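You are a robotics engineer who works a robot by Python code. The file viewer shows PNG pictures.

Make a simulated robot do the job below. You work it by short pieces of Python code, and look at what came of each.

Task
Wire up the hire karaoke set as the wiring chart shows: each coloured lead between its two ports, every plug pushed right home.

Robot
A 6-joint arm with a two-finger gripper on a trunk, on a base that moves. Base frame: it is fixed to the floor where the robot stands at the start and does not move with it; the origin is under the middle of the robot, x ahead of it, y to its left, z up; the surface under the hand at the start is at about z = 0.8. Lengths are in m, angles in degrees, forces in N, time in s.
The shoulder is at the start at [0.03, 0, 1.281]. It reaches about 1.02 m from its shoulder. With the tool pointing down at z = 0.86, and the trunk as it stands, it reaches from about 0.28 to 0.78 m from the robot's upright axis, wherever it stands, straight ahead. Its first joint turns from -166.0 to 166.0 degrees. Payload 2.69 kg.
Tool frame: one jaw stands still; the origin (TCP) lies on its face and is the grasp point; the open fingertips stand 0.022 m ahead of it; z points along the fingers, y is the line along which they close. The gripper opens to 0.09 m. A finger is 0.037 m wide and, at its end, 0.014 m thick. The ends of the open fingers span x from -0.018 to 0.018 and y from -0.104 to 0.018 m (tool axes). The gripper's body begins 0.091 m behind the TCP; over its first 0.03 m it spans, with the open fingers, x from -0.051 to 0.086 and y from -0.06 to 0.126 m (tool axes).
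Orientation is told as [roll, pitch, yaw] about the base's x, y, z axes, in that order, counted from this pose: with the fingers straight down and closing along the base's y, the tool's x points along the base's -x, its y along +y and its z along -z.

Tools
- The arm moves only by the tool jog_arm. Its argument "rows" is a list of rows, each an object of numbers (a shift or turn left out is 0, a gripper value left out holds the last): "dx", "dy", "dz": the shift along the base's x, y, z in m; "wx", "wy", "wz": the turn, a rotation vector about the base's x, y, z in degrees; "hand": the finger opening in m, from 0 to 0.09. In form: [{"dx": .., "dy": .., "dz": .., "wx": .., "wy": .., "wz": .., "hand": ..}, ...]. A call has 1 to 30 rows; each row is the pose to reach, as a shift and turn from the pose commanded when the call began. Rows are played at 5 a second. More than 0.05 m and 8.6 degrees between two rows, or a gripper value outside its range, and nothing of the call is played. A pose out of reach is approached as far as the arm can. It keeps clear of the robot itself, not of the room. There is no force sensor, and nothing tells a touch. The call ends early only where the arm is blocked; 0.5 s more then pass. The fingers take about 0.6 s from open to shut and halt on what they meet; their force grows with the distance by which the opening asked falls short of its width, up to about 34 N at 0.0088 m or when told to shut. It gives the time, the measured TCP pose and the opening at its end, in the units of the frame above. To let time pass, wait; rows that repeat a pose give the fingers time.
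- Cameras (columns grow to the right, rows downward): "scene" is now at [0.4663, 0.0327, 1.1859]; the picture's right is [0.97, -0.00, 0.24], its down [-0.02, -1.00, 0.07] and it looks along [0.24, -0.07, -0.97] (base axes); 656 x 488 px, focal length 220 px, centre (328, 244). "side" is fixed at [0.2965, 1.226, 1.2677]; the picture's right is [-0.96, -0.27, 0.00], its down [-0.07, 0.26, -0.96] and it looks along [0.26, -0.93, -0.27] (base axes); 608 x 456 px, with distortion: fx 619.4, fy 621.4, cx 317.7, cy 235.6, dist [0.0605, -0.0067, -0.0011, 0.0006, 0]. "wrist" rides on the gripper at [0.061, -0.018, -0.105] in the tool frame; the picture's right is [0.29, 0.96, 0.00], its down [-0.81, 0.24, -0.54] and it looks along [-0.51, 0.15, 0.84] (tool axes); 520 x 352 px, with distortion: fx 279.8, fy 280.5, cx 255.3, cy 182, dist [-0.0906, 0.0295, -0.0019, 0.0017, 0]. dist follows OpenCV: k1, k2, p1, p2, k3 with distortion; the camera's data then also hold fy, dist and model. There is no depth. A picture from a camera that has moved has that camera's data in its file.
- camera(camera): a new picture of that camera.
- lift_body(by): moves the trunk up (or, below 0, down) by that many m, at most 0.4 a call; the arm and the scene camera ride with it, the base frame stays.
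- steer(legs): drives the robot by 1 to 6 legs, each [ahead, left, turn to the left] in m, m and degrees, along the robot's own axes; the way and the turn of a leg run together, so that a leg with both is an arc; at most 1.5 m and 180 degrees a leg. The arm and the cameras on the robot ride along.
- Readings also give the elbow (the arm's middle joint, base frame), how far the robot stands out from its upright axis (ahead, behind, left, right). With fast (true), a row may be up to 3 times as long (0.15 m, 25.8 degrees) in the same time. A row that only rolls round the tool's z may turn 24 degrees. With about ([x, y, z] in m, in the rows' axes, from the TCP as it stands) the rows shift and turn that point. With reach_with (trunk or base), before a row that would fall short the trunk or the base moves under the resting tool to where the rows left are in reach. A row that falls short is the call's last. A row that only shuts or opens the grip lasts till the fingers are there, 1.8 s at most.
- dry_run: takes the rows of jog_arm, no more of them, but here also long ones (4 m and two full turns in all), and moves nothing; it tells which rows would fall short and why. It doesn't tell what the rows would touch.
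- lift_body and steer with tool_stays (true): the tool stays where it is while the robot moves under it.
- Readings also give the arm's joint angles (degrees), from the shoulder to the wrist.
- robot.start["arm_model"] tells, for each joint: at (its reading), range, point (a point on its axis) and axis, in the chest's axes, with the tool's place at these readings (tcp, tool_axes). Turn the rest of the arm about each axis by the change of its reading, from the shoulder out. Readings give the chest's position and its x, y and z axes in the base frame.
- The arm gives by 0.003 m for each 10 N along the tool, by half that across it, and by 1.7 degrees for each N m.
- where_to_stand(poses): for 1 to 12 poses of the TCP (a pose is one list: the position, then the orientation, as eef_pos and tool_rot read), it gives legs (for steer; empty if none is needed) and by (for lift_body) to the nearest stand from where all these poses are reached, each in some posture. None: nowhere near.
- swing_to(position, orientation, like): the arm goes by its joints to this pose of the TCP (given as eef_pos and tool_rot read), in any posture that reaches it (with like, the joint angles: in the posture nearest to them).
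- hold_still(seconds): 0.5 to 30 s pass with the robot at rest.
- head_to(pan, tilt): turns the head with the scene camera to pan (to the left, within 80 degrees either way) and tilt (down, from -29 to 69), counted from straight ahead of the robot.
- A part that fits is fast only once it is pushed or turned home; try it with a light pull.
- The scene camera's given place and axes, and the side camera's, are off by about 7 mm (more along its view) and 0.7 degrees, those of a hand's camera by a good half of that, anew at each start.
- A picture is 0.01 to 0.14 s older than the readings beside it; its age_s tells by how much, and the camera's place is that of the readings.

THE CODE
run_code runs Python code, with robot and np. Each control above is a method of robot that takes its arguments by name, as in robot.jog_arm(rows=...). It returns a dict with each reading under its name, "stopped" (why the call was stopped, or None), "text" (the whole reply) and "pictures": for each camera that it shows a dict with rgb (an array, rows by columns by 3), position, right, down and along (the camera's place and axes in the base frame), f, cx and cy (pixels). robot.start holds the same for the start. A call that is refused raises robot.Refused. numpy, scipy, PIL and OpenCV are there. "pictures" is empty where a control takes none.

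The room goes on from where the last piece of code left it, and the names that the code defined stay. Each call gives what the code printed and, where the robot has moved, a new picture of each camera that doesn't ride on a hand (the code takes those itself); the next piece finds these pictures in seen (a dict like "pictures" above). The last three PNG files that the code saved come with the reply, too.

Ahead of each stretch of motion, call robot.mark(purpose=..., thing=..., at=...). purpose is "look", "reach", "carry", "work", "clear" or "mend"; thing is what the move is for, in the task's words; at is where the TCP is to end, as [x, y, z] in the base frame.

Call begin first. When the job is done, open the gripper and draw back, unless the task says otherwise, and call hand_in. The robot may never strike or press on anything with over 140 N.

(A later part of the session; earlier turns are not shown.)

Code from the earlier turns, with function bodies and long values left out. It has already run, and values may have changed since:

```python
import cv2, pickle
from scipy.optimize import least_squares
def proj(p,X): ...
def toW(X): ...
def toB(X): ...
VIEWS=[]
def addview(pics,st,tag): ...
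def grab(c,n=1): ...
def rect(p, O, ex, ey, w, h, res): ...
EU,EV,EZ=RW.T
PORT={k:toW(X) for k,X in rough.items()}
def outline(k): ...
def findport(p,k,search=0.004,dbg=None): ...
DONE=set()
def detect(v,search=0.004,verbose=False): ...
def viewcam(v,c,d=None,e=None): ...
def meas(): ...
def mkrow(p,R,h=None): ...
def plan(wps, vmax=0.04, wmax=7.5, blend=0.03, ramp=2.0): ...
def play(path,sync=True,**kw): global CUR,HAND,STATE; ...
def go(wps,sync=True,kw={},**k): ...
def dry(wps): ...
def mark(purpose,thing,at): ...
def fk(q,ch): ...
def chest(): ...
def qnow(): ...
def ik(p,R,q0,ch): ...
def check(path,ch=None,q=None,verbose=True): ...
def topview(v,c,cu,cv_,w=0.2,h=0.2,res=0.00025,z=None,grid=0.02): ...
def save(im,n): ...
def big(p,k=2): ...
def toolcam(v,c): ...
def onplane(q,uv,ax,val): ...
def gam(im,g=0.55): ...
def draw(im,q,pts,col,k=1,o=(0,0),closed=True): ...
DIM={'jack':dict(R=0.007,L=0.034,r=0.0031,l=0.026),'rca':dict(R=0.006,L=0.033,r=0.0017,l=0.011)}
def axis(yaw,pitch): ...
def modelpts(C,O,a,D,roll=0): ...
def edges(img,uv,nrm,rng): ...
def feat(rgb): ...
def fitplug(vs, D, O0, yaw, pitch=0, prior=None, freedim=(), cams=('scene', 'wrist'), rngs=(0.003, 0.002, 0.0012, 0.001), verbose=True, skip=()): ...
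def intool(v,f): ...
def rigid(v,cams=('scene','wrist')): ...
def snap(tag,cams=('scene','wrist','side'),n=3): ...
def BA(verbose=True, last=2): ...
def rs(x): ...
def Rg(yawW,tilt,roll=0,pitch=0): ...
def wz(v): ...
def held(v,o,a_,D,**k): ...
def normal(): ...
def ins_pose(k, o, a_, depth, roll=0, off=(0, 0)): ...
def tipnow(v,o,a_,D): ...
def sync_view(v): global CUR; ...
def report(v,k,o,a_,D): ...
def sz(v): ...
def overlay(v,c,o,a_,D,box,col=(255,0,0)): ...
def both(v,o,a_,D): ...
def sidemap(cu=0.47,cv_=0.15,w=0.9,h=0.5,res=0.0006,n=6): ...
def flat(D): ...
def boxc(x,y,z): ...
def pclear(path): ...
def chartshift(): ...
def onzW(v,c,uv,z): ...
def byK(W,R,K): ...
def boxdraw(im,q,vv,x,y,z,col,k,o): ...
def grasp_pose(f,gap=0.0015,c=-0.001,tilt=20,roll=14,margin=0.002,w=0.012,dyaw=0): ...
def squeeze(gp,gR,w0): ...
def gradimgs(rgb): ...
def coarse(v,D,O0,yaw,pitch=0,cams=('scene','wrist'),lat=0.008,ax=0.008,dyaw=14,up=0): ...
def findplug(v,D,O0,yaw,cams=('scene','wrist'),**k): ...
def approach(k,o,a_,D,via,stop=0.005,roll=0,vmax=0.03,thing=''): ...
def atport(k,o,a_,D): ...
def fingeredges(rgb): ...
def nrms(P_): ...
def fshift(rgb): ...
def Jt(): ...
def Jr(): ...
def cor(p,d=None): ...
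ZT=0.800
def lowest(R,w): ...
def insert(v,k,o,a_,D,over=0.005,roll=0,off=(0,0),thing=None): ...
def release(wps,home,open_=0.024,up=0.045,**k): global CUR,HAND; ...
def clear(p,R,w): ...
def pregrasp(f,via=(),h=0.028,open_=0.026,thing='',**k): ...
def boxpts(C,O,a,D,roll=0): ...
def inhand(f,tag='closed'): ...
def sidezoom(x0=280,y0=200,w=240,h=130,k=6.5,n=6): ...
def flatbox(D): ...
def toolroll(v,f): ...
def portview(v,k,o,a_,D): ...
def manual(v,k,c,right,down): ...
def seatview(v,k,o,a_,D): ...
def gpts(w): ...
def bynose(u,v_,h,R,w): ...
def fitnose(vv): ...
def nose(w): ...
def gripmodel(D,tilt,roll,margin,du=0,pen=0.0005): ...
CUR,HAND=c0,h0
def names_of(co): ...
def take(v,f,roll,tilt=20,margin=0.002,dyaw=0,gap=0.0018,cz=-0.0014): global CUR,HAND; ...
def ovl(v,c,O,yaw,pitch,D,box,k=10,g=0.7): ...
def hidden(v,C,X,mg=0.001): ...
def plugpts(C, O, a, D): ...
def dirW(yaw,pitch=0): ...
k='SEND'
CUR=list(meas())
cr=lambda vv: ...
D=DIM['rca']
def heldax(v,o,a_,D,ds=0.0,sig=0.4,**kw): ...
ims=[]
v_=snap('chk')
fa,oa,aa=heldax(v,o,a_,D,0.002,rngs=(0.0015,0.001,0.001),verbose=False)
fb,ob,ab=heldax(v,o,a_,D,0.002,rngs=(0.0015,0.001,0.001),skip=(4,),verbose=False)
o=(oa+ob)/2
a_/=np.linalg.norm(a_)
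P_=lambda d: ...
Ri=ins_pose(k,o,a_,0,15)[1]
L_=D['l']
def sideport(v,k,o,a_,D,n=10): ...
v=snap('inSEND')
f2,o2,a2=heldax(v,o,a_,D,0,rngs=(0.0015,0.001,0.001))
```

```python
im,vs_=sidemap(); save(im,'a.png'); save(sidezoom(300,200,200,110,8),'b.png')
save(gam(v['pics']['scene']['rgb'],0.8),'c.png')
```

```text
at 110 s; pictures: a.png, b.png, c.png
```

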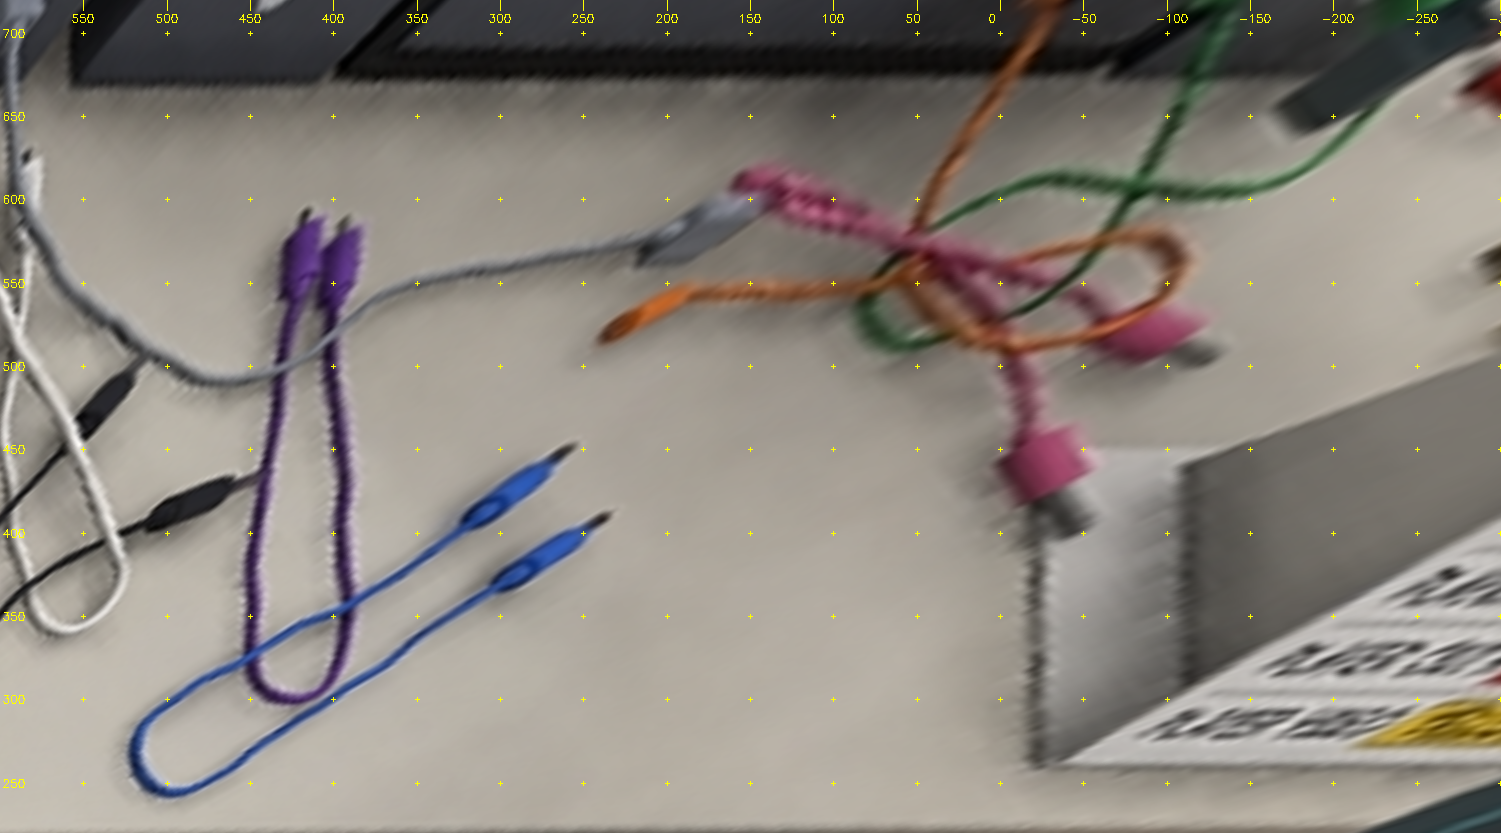

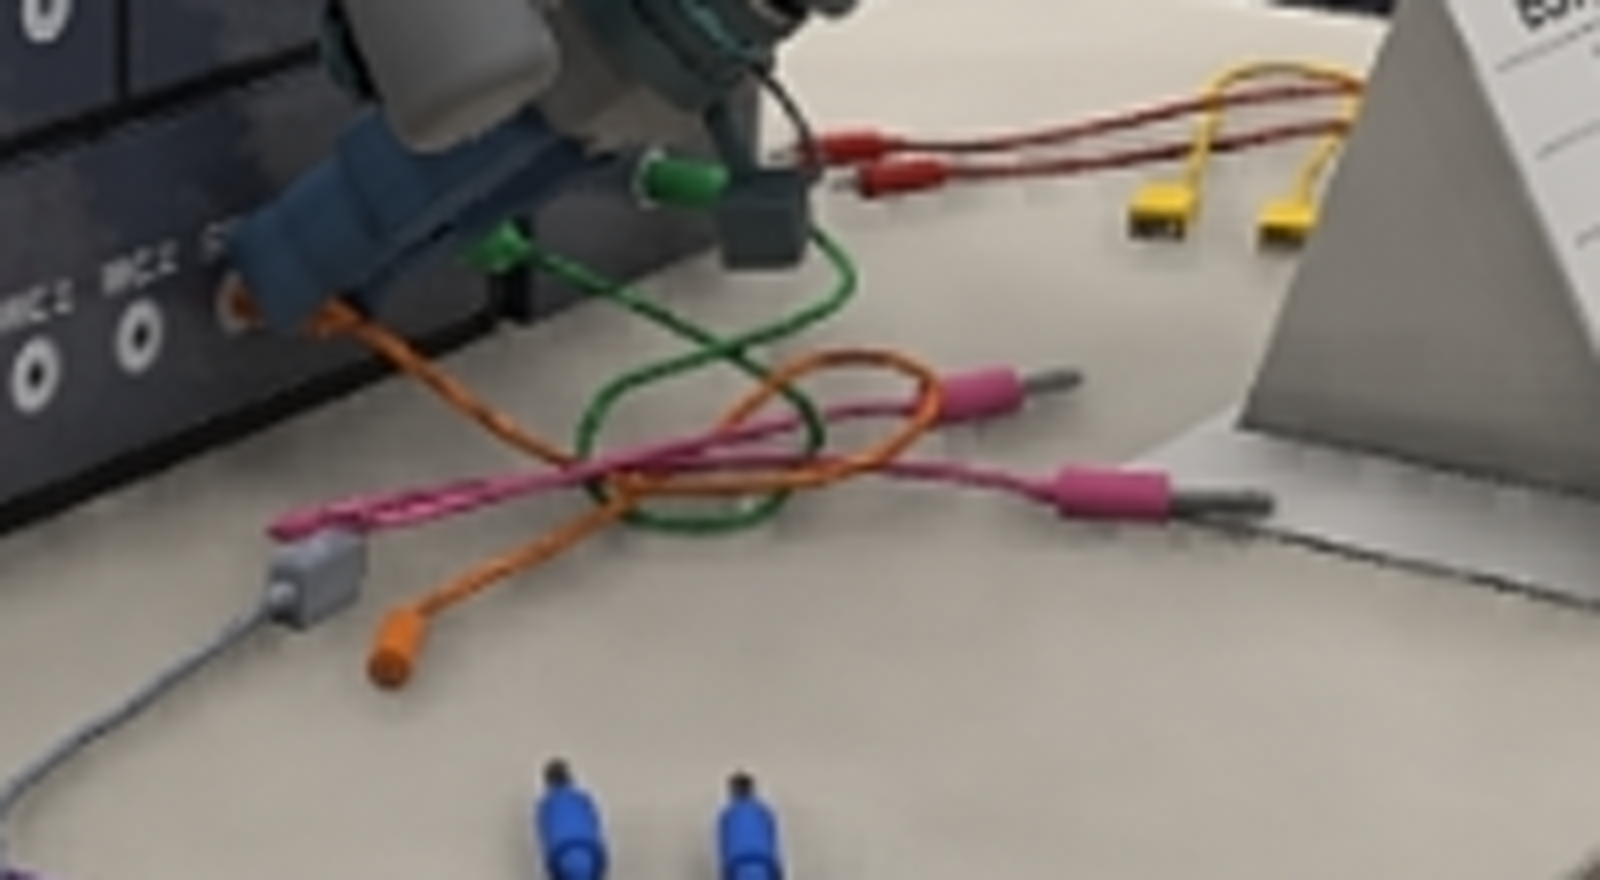

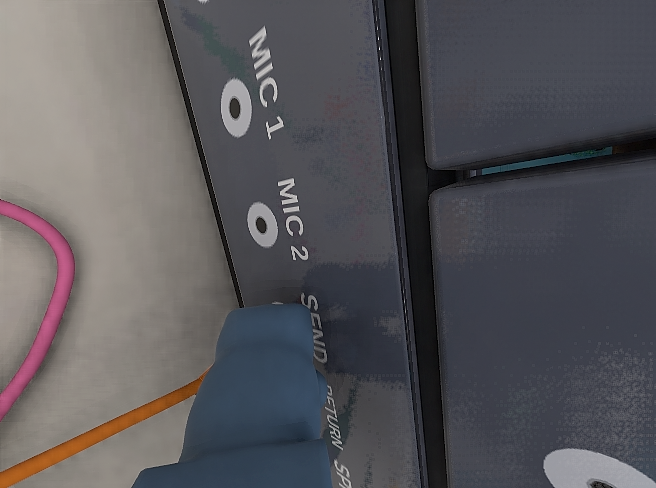

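```python
DONE.add('SEND')
hp=v['pos']+v['e'][:3]; HOME=(CUR[0]-normal()*0.0032,Ri)
Rn=Rg(-20,28,14); pn=toB([0.605,0.075,0.915])
path=release([(pn,Rn)],HOME,open_=0.022,up=0.03,vmax=0.035,blend=0.015); ok,_=check(path); pclear(path[3:])
mark("clear","orange plug in AMP SEND",pn); play(path)
v=snap('relSEND'); detect(v,0.003); BA(False)
def seated(v,k,D,cams=('scene','wrist')):
    g=fitplug(v,D,PORT[k]-[0.0003,0,0],0.4,0,cams=cams,rngs=(0.002,0.0015,0.001),prior=lambda x:[(x[1]-PORT[k][1]*1e3)/0.5,(x[2]-PORT[k][2]*1e3)/0.5],verbose=False)
    print(k,'gap mm %.1f +- %.1f'%((PORT[k][0]-g['O'][0])*1e3,g['sd'][0]),'off',((g['O']-PORT[k])[1:]*1e3).round(1),'yaw %.1f pitch %.1f'%(g['yaw'],g['pitch'])); return g
g=seated(v,'SEND',dict(D,l=0.0001,r=0.00005)); save(g['im'],'a.png')
save(topview(v,'scene',0.52,0.06,0.36,0.24,0.00025),'b.png')
```

```text
OK rows 10 err 0.0000 min [  39.   21.  113.   33.   18. -117.] max [ 45.  31. 119. 107.  31. -23.] step [ 2.  3.  3. 23.  6. 28.]
  clear of panel, chart (mm) [9 8] at rows [0 1] of 7
t 112.8 W [0.6057 0.0742 0.9162] err mm [ 0.7 -0.8  1.2] deg [0.1 0.  0.3] width 0.0221 j [39.6, 20.2, 0.0, 113.1, 34.2, 21.0, -24.1]
SEND gap mm 0.5 +- 0.2 off [-0.1  0.2] yaw 1.7 pitch 0.3
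at 113 s; pictures: scene, side, a.png, b.png
```

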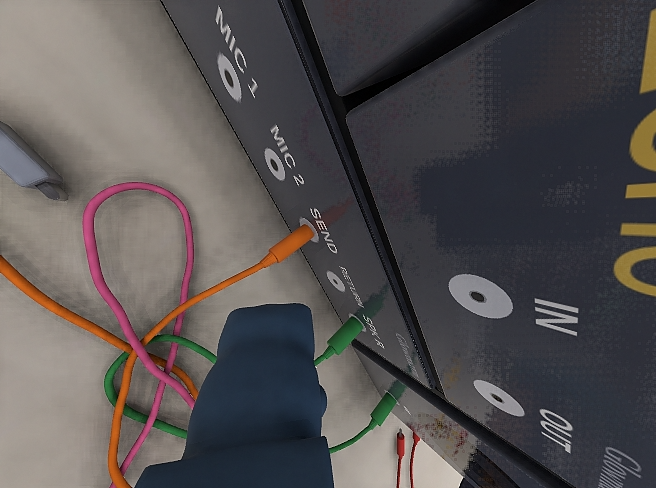

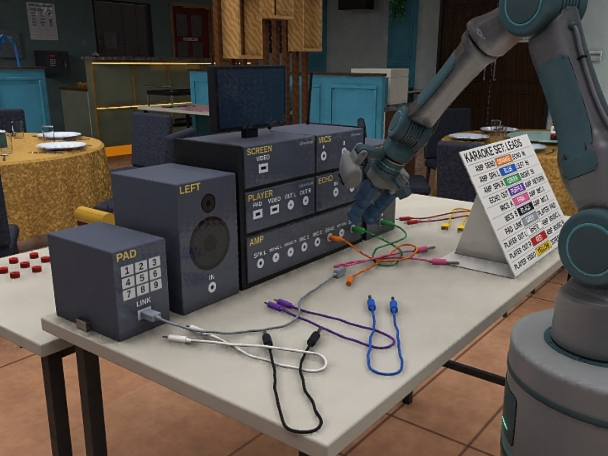

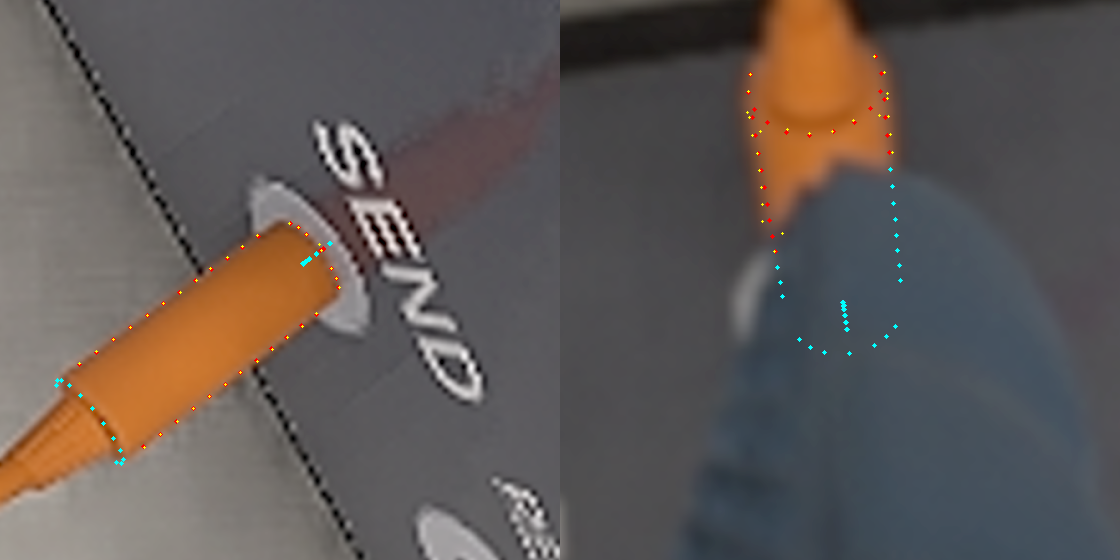

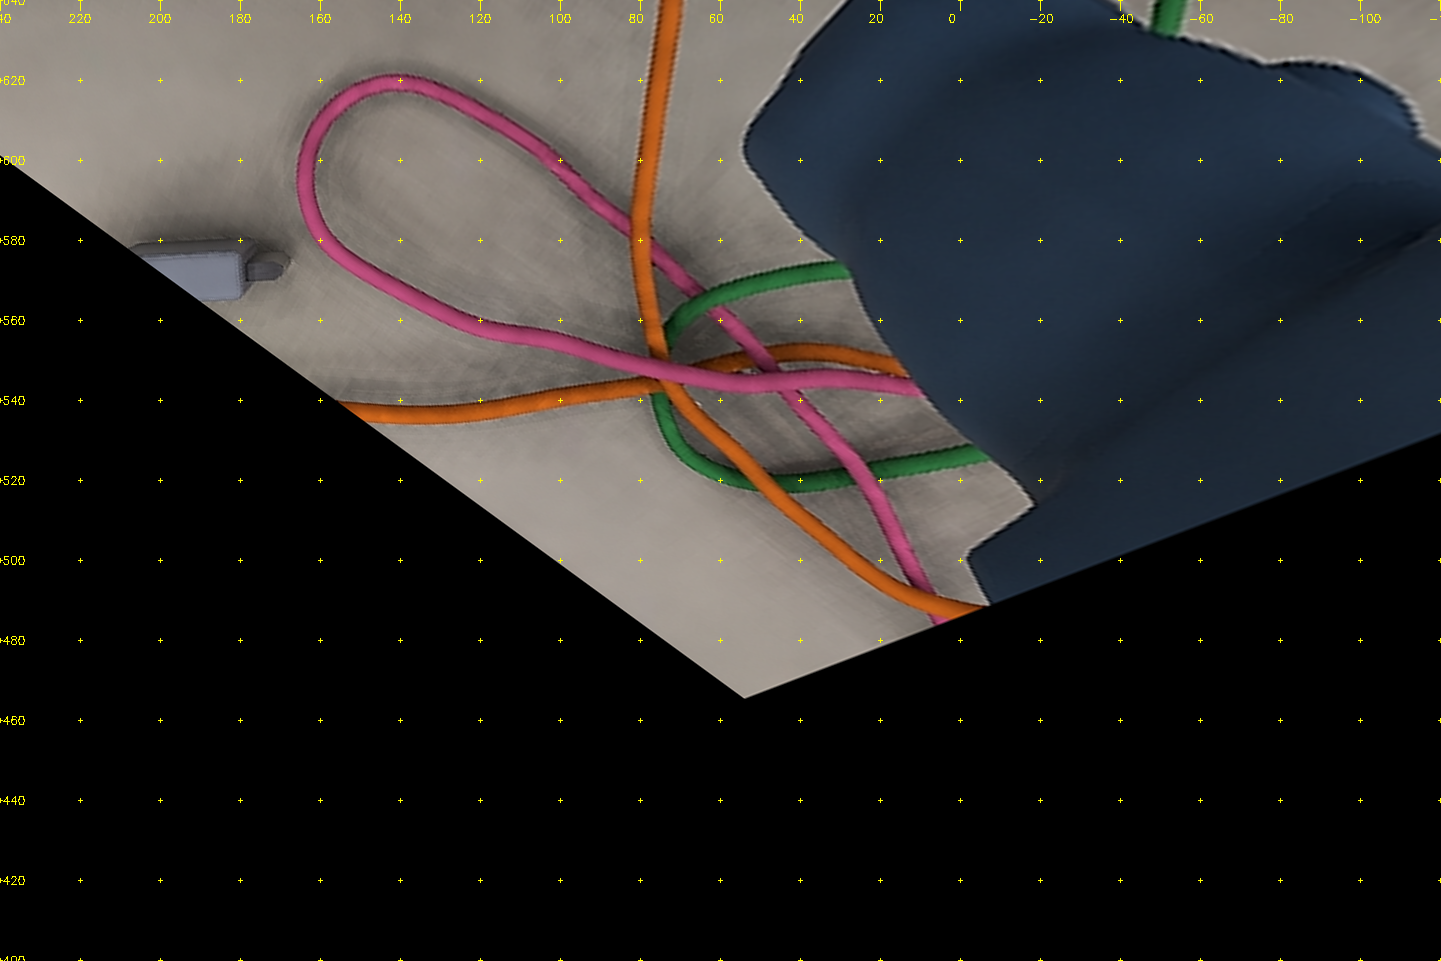

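```python
def unp(v,c,uv,z):
    qq=viewcam(v,c); s=least_squares(lambda x:proj(qq,toB([x[0],x[1],z]))[0]-uv,[0.5,0.1]); return s.x
save(sidezoom(395,232,80,45,18,n=10),'a.png')
for nm,pts_ in(('p1',[(1060,490),(1168,497),(1272,503)]),('p2',[(940,398),(1018,388),(1080,378)]),('oB',[(408,620),(390,668)])):
    P3=np.array([unp(v,'side',np.array(p_)/8+[300,200]-0.5+1/16,ZT+0.0072) for p_ in pts_]); d=P3[-1]-P3[0]; print(nm,P3.round(4).tolist(),np.degrees(np.arctan2(d[1],d[0])).round(1),np.linalg.norm(d).round(4))
D=DIM['jack']
for O_,yw in(([0.432,-0.018],-152),([0.51,-0.09],-118)):
    f0=dict(O=np.r_[O_,ZT+0.00725],yaw=yw,pitch=0,D=D); gp,gR=grasp_pose(f0); print(clear(gp,gR,0.02),ik(gp,gR,np.array([50,20,120,0,60,120.]),chest()))
```

```text
p1 [[0.4514, -0.0139], [0.4237, -0.0278], [0.3975, -0.0417]] -152.7 0.0607
p2 [[0.5233, -0.0726], [0.5092, -0.0972], [0.499, -0.1191]] -117.6 0.0524
oB [[0.538, 0.1983], [0.5206, 0.2321]] 117.3 0.038
(111, 40) (array([ 37.5038,  29.8101, 112.6614, -32.7083,  48.0337, 163.0669]), np.float64(3.755154831434775e-07))
(33, 39) (array([ 42.2395,  32.5577, 107.3796, -39.5452,  35.4699, 131.6676]), np.float64(7.675352784346685e-09))
at 113 s; pictures: a.png
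```

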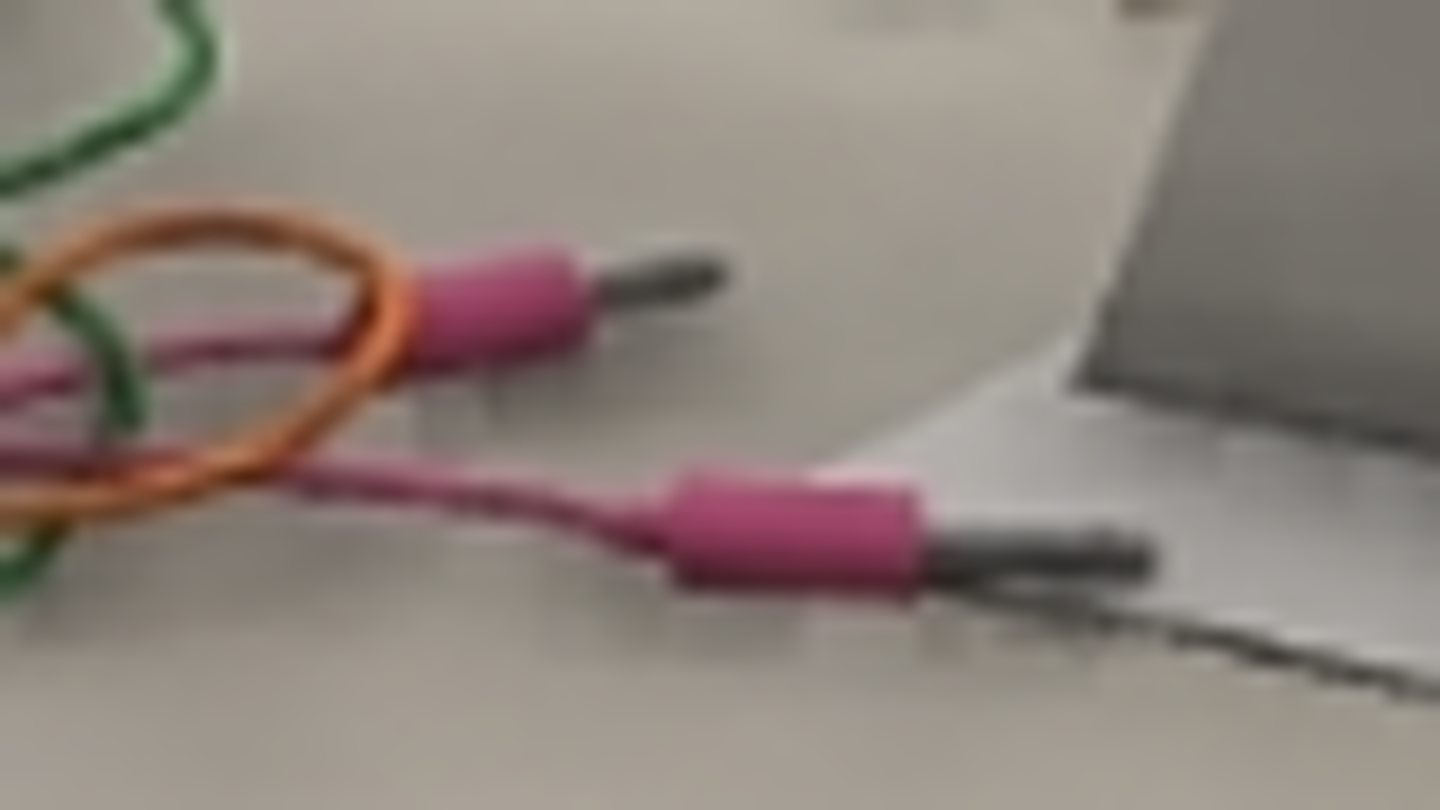

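```python
f0=dict(O=np.r_[0.4237,-0.0278,ZT+0.00725],yaw=-152.7,pitch=0,D=D)
v,f=pregrasp(f0,via=[(toB([0.55,0.055,0.92]),Rg(-65,22,12)),(toB([0.49,0.025,0.905]),Rg(-115,20,13))],thing="pink lead's first plug")
if v is not None: save(np.hstack([topview(v,'scene',0.45,-0.02,0.16,0.16,0.0002),topview(v,'wrist',0.45,-0.02,0.16,0.16,0.0002)]),'b.png')
```

```text
OK rows 20 err 0.0000 min [ 33.  16. 112. -35.  18. -24.] max [ 40.  26. 117.  34.  53. 160.] step [ 1.  2.  1. 13.  3. 20.]
  clear of panel, chart (mm) [21 30] at rows [ 3 20] of 21
t 117.2 W [ 0.4505 -0.011   0.8564] err mm [-0.1  1.9 -2. ] deg [ 0.   0.  -0.3] width 0.0259 j [38.1, 25.6, 0.0, 113.2, -30.9, 51.2, 160.8]
plug [ 422.98  -25.89  806.98 -153.99    0.11    0.  ] sd [0.07 0.04 0.07 0.09 0.19 0.01] n [42, 64] inl 94 / 106
at 117 s; pictures: scene, side, a.png, b.png
```

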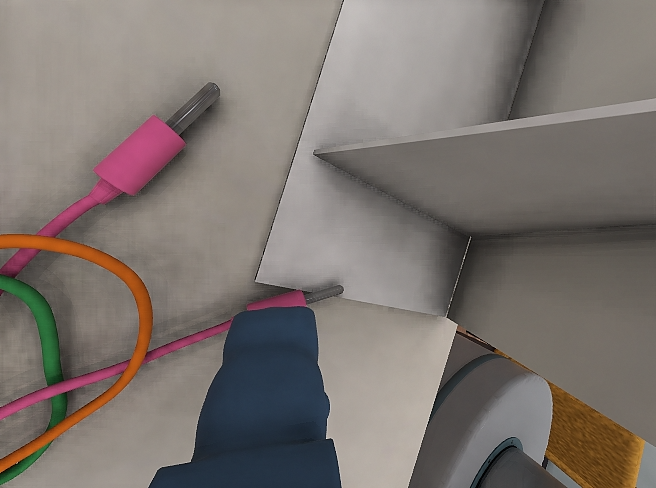

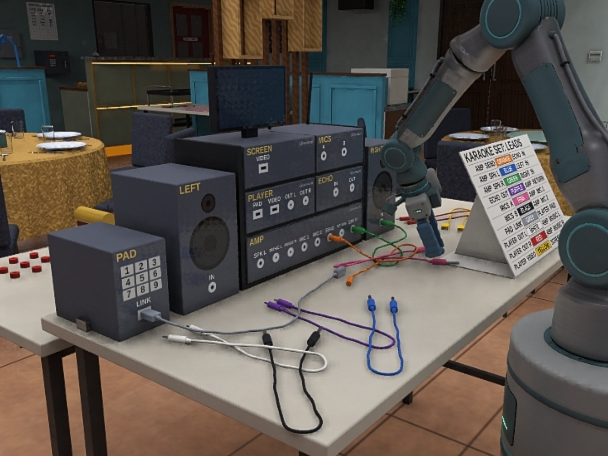

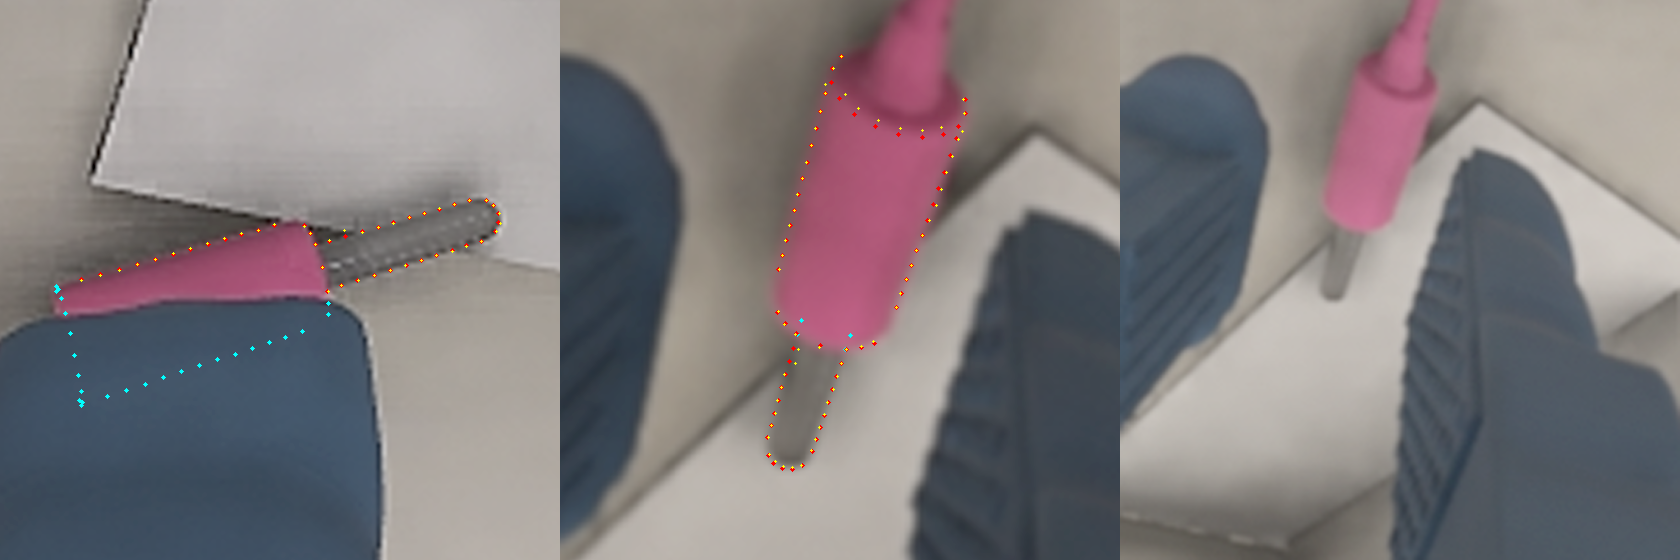

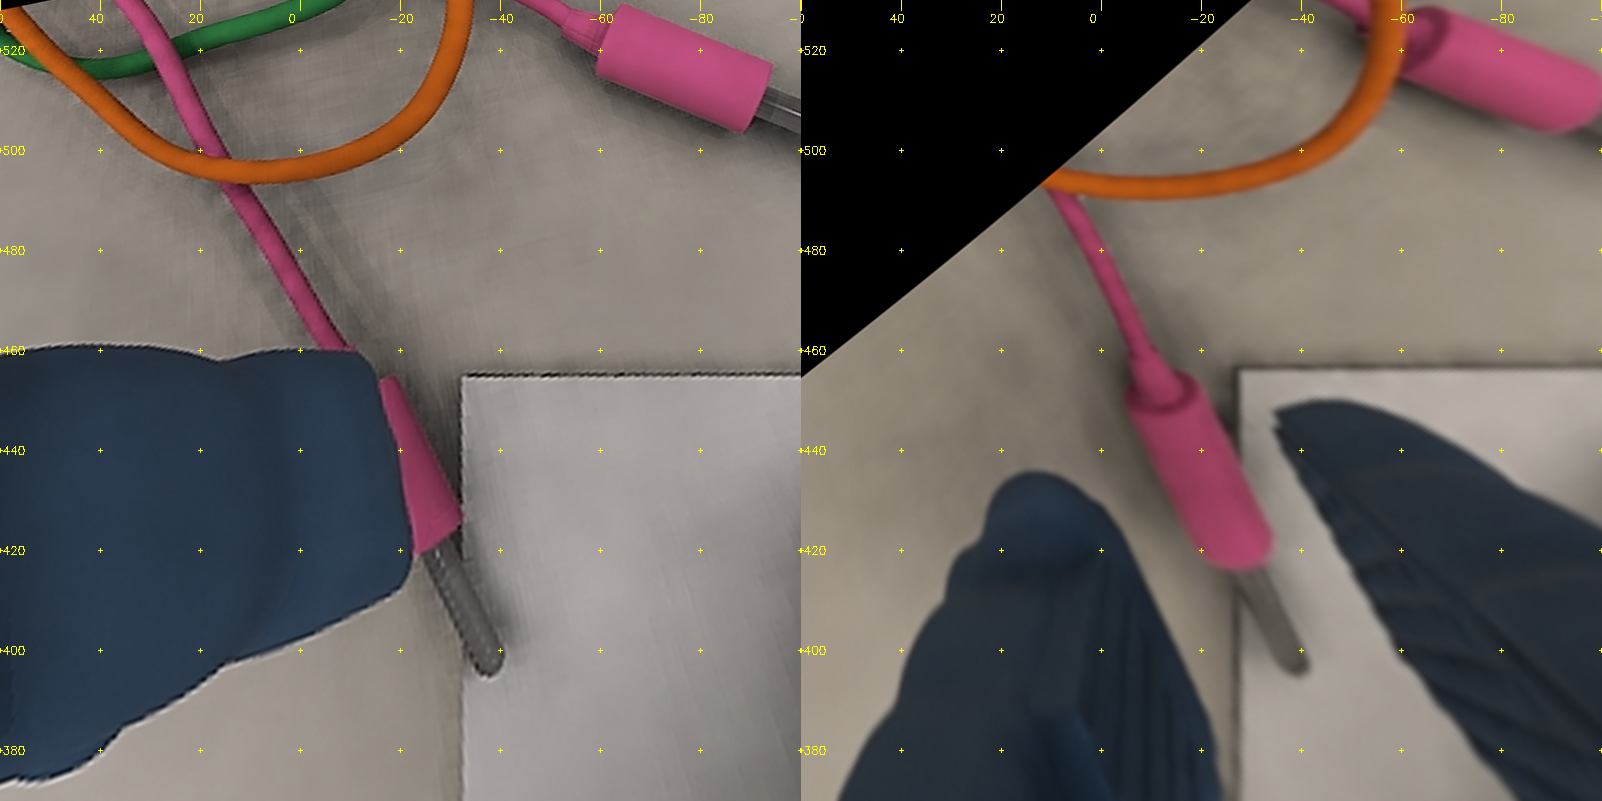

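```python
v,f2,o,a_=take(v,f,roll=15,margin=0.002)
```

```text
clear of panel, chart (mm) [121  26] at rows [0 1] of 3
t 118.3 W [ 0.4474 -0.018   0.8316] err mm [ 0.4 -1.4  0.7] deg [-0.1  0.3  0.3] width 0.0196 j [38.5, 28.1, 0.0, 114.2, -33.5, 48.2, 164.5]
t 119.7 W [ 0.4486 -0.0159  0.8254] err mm [1.4 1.  1.5] deg [-0.  -0.4 -0.1] width 0.011 j [38.4, 28.7, 0.0, 114.7, -34.1, 46.9, 165.9]
plug [ 422.72  -25.15  807.85 -156.03   -0.62    0.  ] sd [0.08 0.06 0.08 0.14 0.19 0.01] n [29, 47] inl 61 / 76
 in tool [-19.5  -6.9  24.2] tilt 19.7 yaw -2.0 tip [-47.7  -7.9  34.3] rear [10.1 -5.8 13.6]
at 120 s; pictures: scene, side, a.png
```

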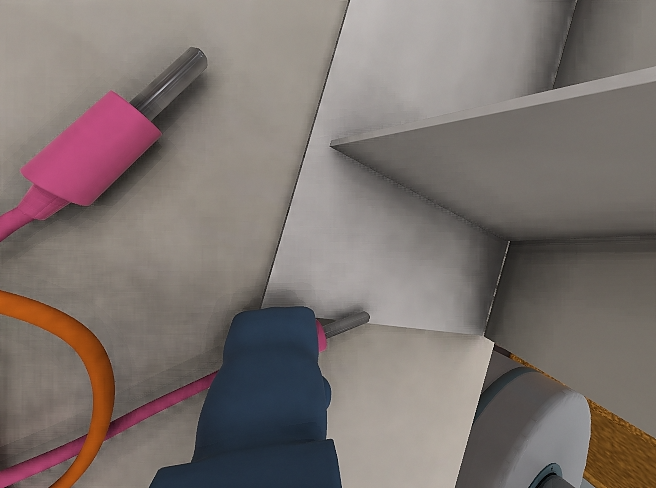

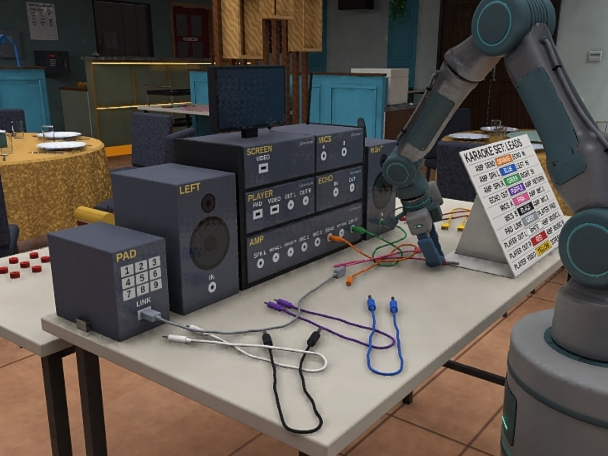

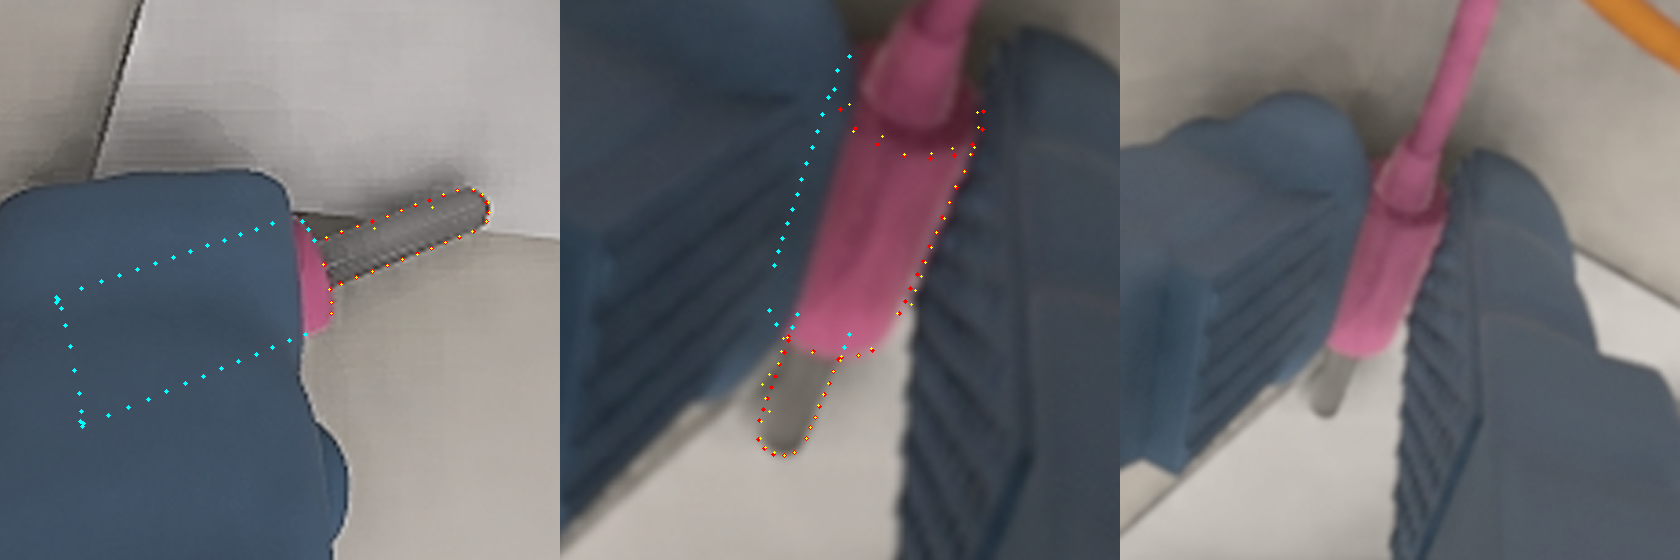

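```python
k='MIC1'; CUR=list(meas())
via=[(CUR[0]+EZ*0.022+EV*0.008,CUR[1]),(toB([0.445,0.06,0.862]),Rg(-120,20,12)),(toB([0.475,0.145,0.865]),Rg(-65,20,8)),(toB([0.535,0.185,0.865]),Rg(-12,20,5))]
path,ok=approach(k,o,a_,D,via,roll=5)
if ok:
    mark("carry","pink lead's first plug to AMP MIC 1",ins_pose(k,o,a_,0,5)[0]); play(path)
    v=atport(k,o,a_,D); f2,o2,a2=held(v,o,a_,D,rngs=(0.0015,0.001,0.001)); report(v,k,o2,a2,D)
    save(np.hstack([f2['im'],wz(v)]),'a.png'); save(portview(v,k,o,a_,D),'b.png'); im,vs_=sidemap(); save(im,'c.png')
```

```text
OK rows 28 err 0.0000 min [ 23.  14. 108. -41.  17. -21.] max [ 38.  29. 130.  17.  49. 166.] step [ 2.  3.  5.  9.  3. 16.]
  clear of panel, chart (mm) [39 27] at rows [26  0] of 28
t 125.4 W [0.6152 0.1912 0.8626] err mm [ 0.  -0.4 -1.7] deg [ 0.1  0.1 -0.2] width 0.011 j [26.6, 26.5, 0.0, 109.2, 16.7, 25.8, -20.2]
  rings [('scene', 'MUSL'), ('scene', 'MUSR'), ('scene', 'MIC1'), ('scene', 'MIC2'), ('wrist', 'SPKL'), ('wrist', 'MUSL'), ('wrist', 'MIC1'), ('wrist', 'LIN')]
  tip-port mm u -5.6 v -0.7 z -1.7 | shoulder gap 35.6 | yaw -0.1 pitch -0.1
plug [641.42 186.15 846.14  -0.13  -0.01   0.  ] sd [0.11 0.04 0.08 0.14 0.21 0.01] n [26, 41] inl 58 / 67
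 in tool [-19.2  -7.3  23.8] tilt 19.7 yaw -2.3 tip [-47.4  -8.5  33.9] rear [10.4 -6.  13.3]
  tip-port mm u -6.0 v -1.3 z -1.5 | shoulder gap 36.0 | yaw -0.5 pitch -0.0
at 125 s; pictures: scene, side, a.png, b.png, c.png
```

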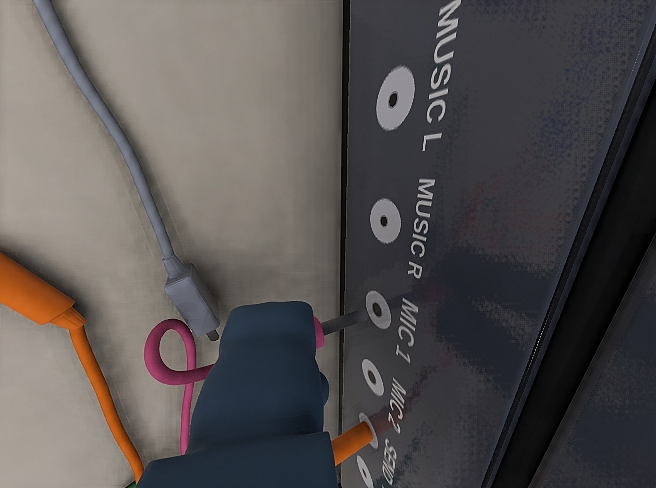

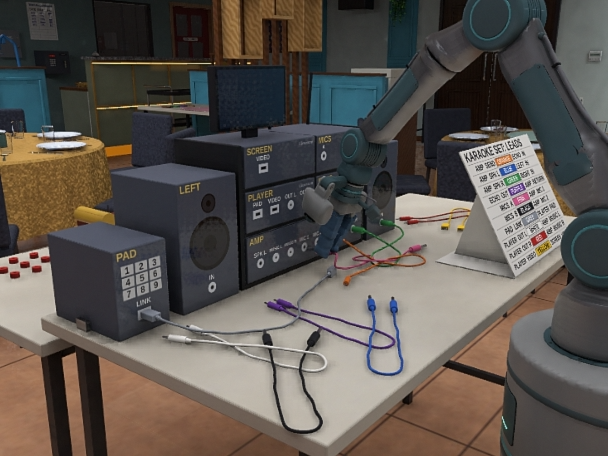

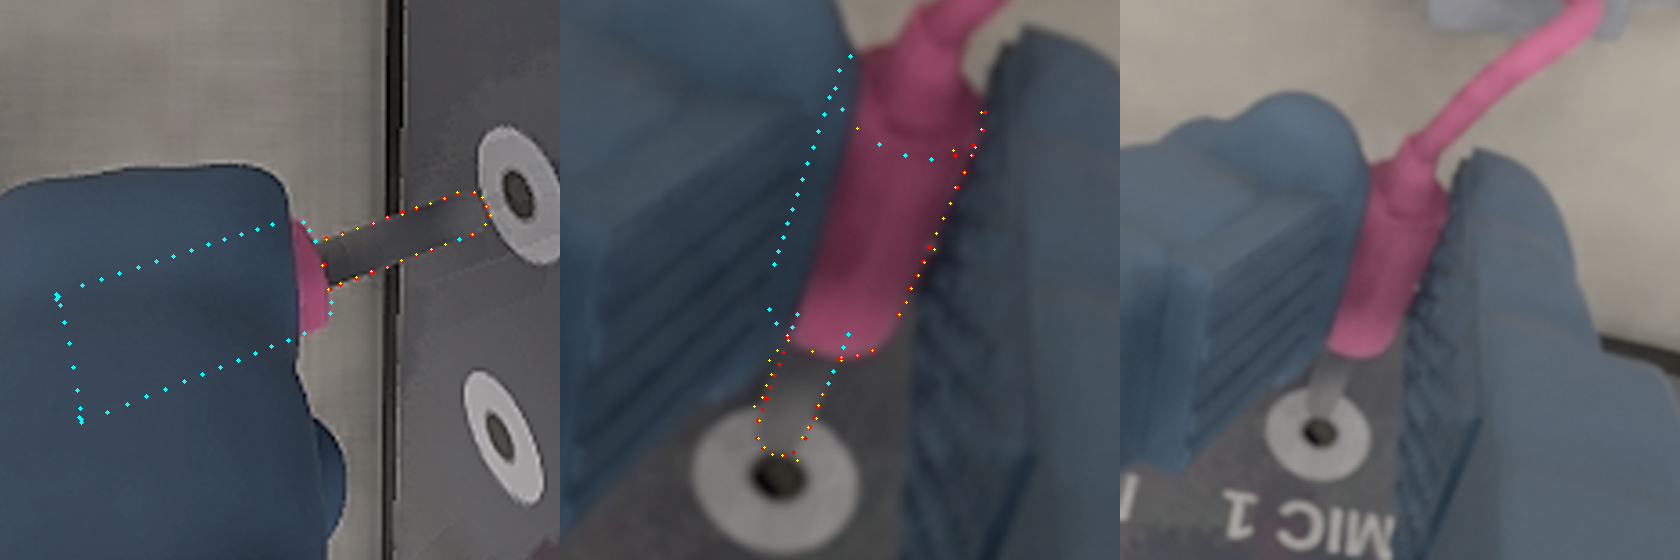

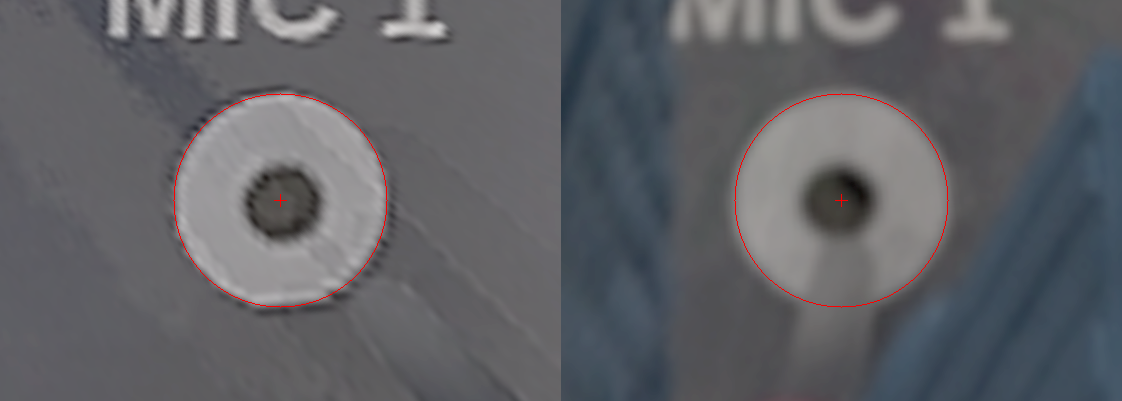

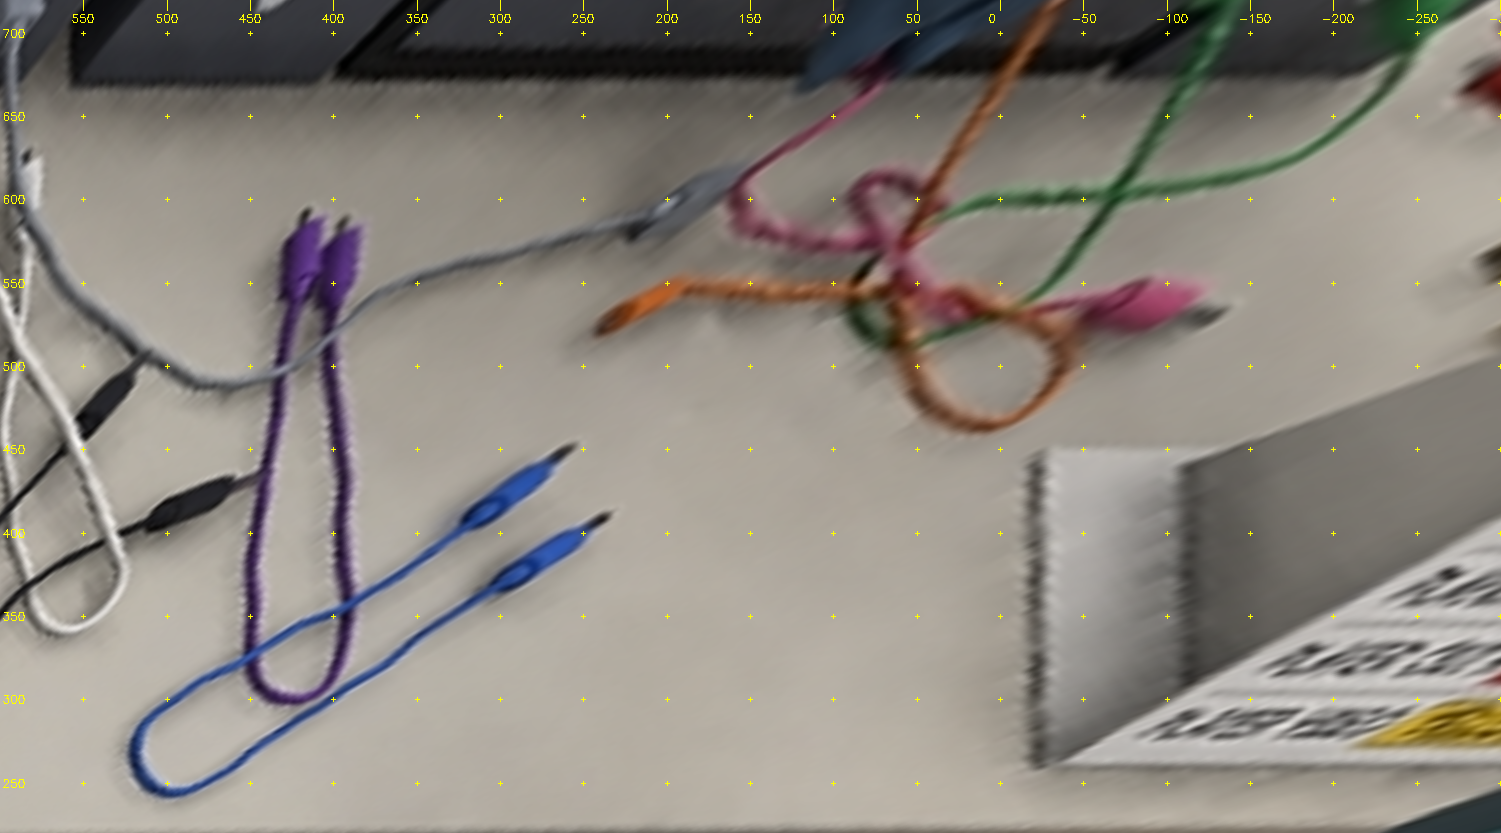

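```python
def avg(o,a_,o2,a2,w=0.6):
    aa=a_*(1-w)+a2*w; return o*(1-w)+o2*w,aa/np.linalg.norm(aa)
o,a_=avg(o,a_,o2,a2)
mark("work","pink plug into AMP MIC 1",ins_pose(k,o,a_,0,5)[0])
v,d,HOME=insert(v,k,o,a_,D,roll=5)
f2,o2,a2=held(v,o,a_,dict(D),rngs=(0.0015,0.001),skip=(2,3)); save(seatview(v,k,o,a_,D),'a.png')
```

```text
t 127.5 W [0.6515 0.1924 0.8647] err mm [-4.   0.4  0.5] deg [0.3 0.8 0.1] width 0.0106 j [26.3, 30.8, 0.0, 101.2, 14.5, 30.2, -17.8]
  tip-port mm u 30.0 v 0.4 z -0.0 | shoulder gap 0.0 | yaw 0.1 pitch -0.7
plug [678.2  188.11 847.08   1.87  -2.37   0.  ] sd [0.12 0.13 0.18 0.32 0.49 0.01] n [5, 24] inl 25 / 29
 in tool [-19.7  -6.9  25.2] tilt 21.5 yaw -0.9 tip [-47.6  -7.4  36.2] rear [ 9.6 -6.4 13.7]
at 128 s; pictures: scene, side, a.png
```

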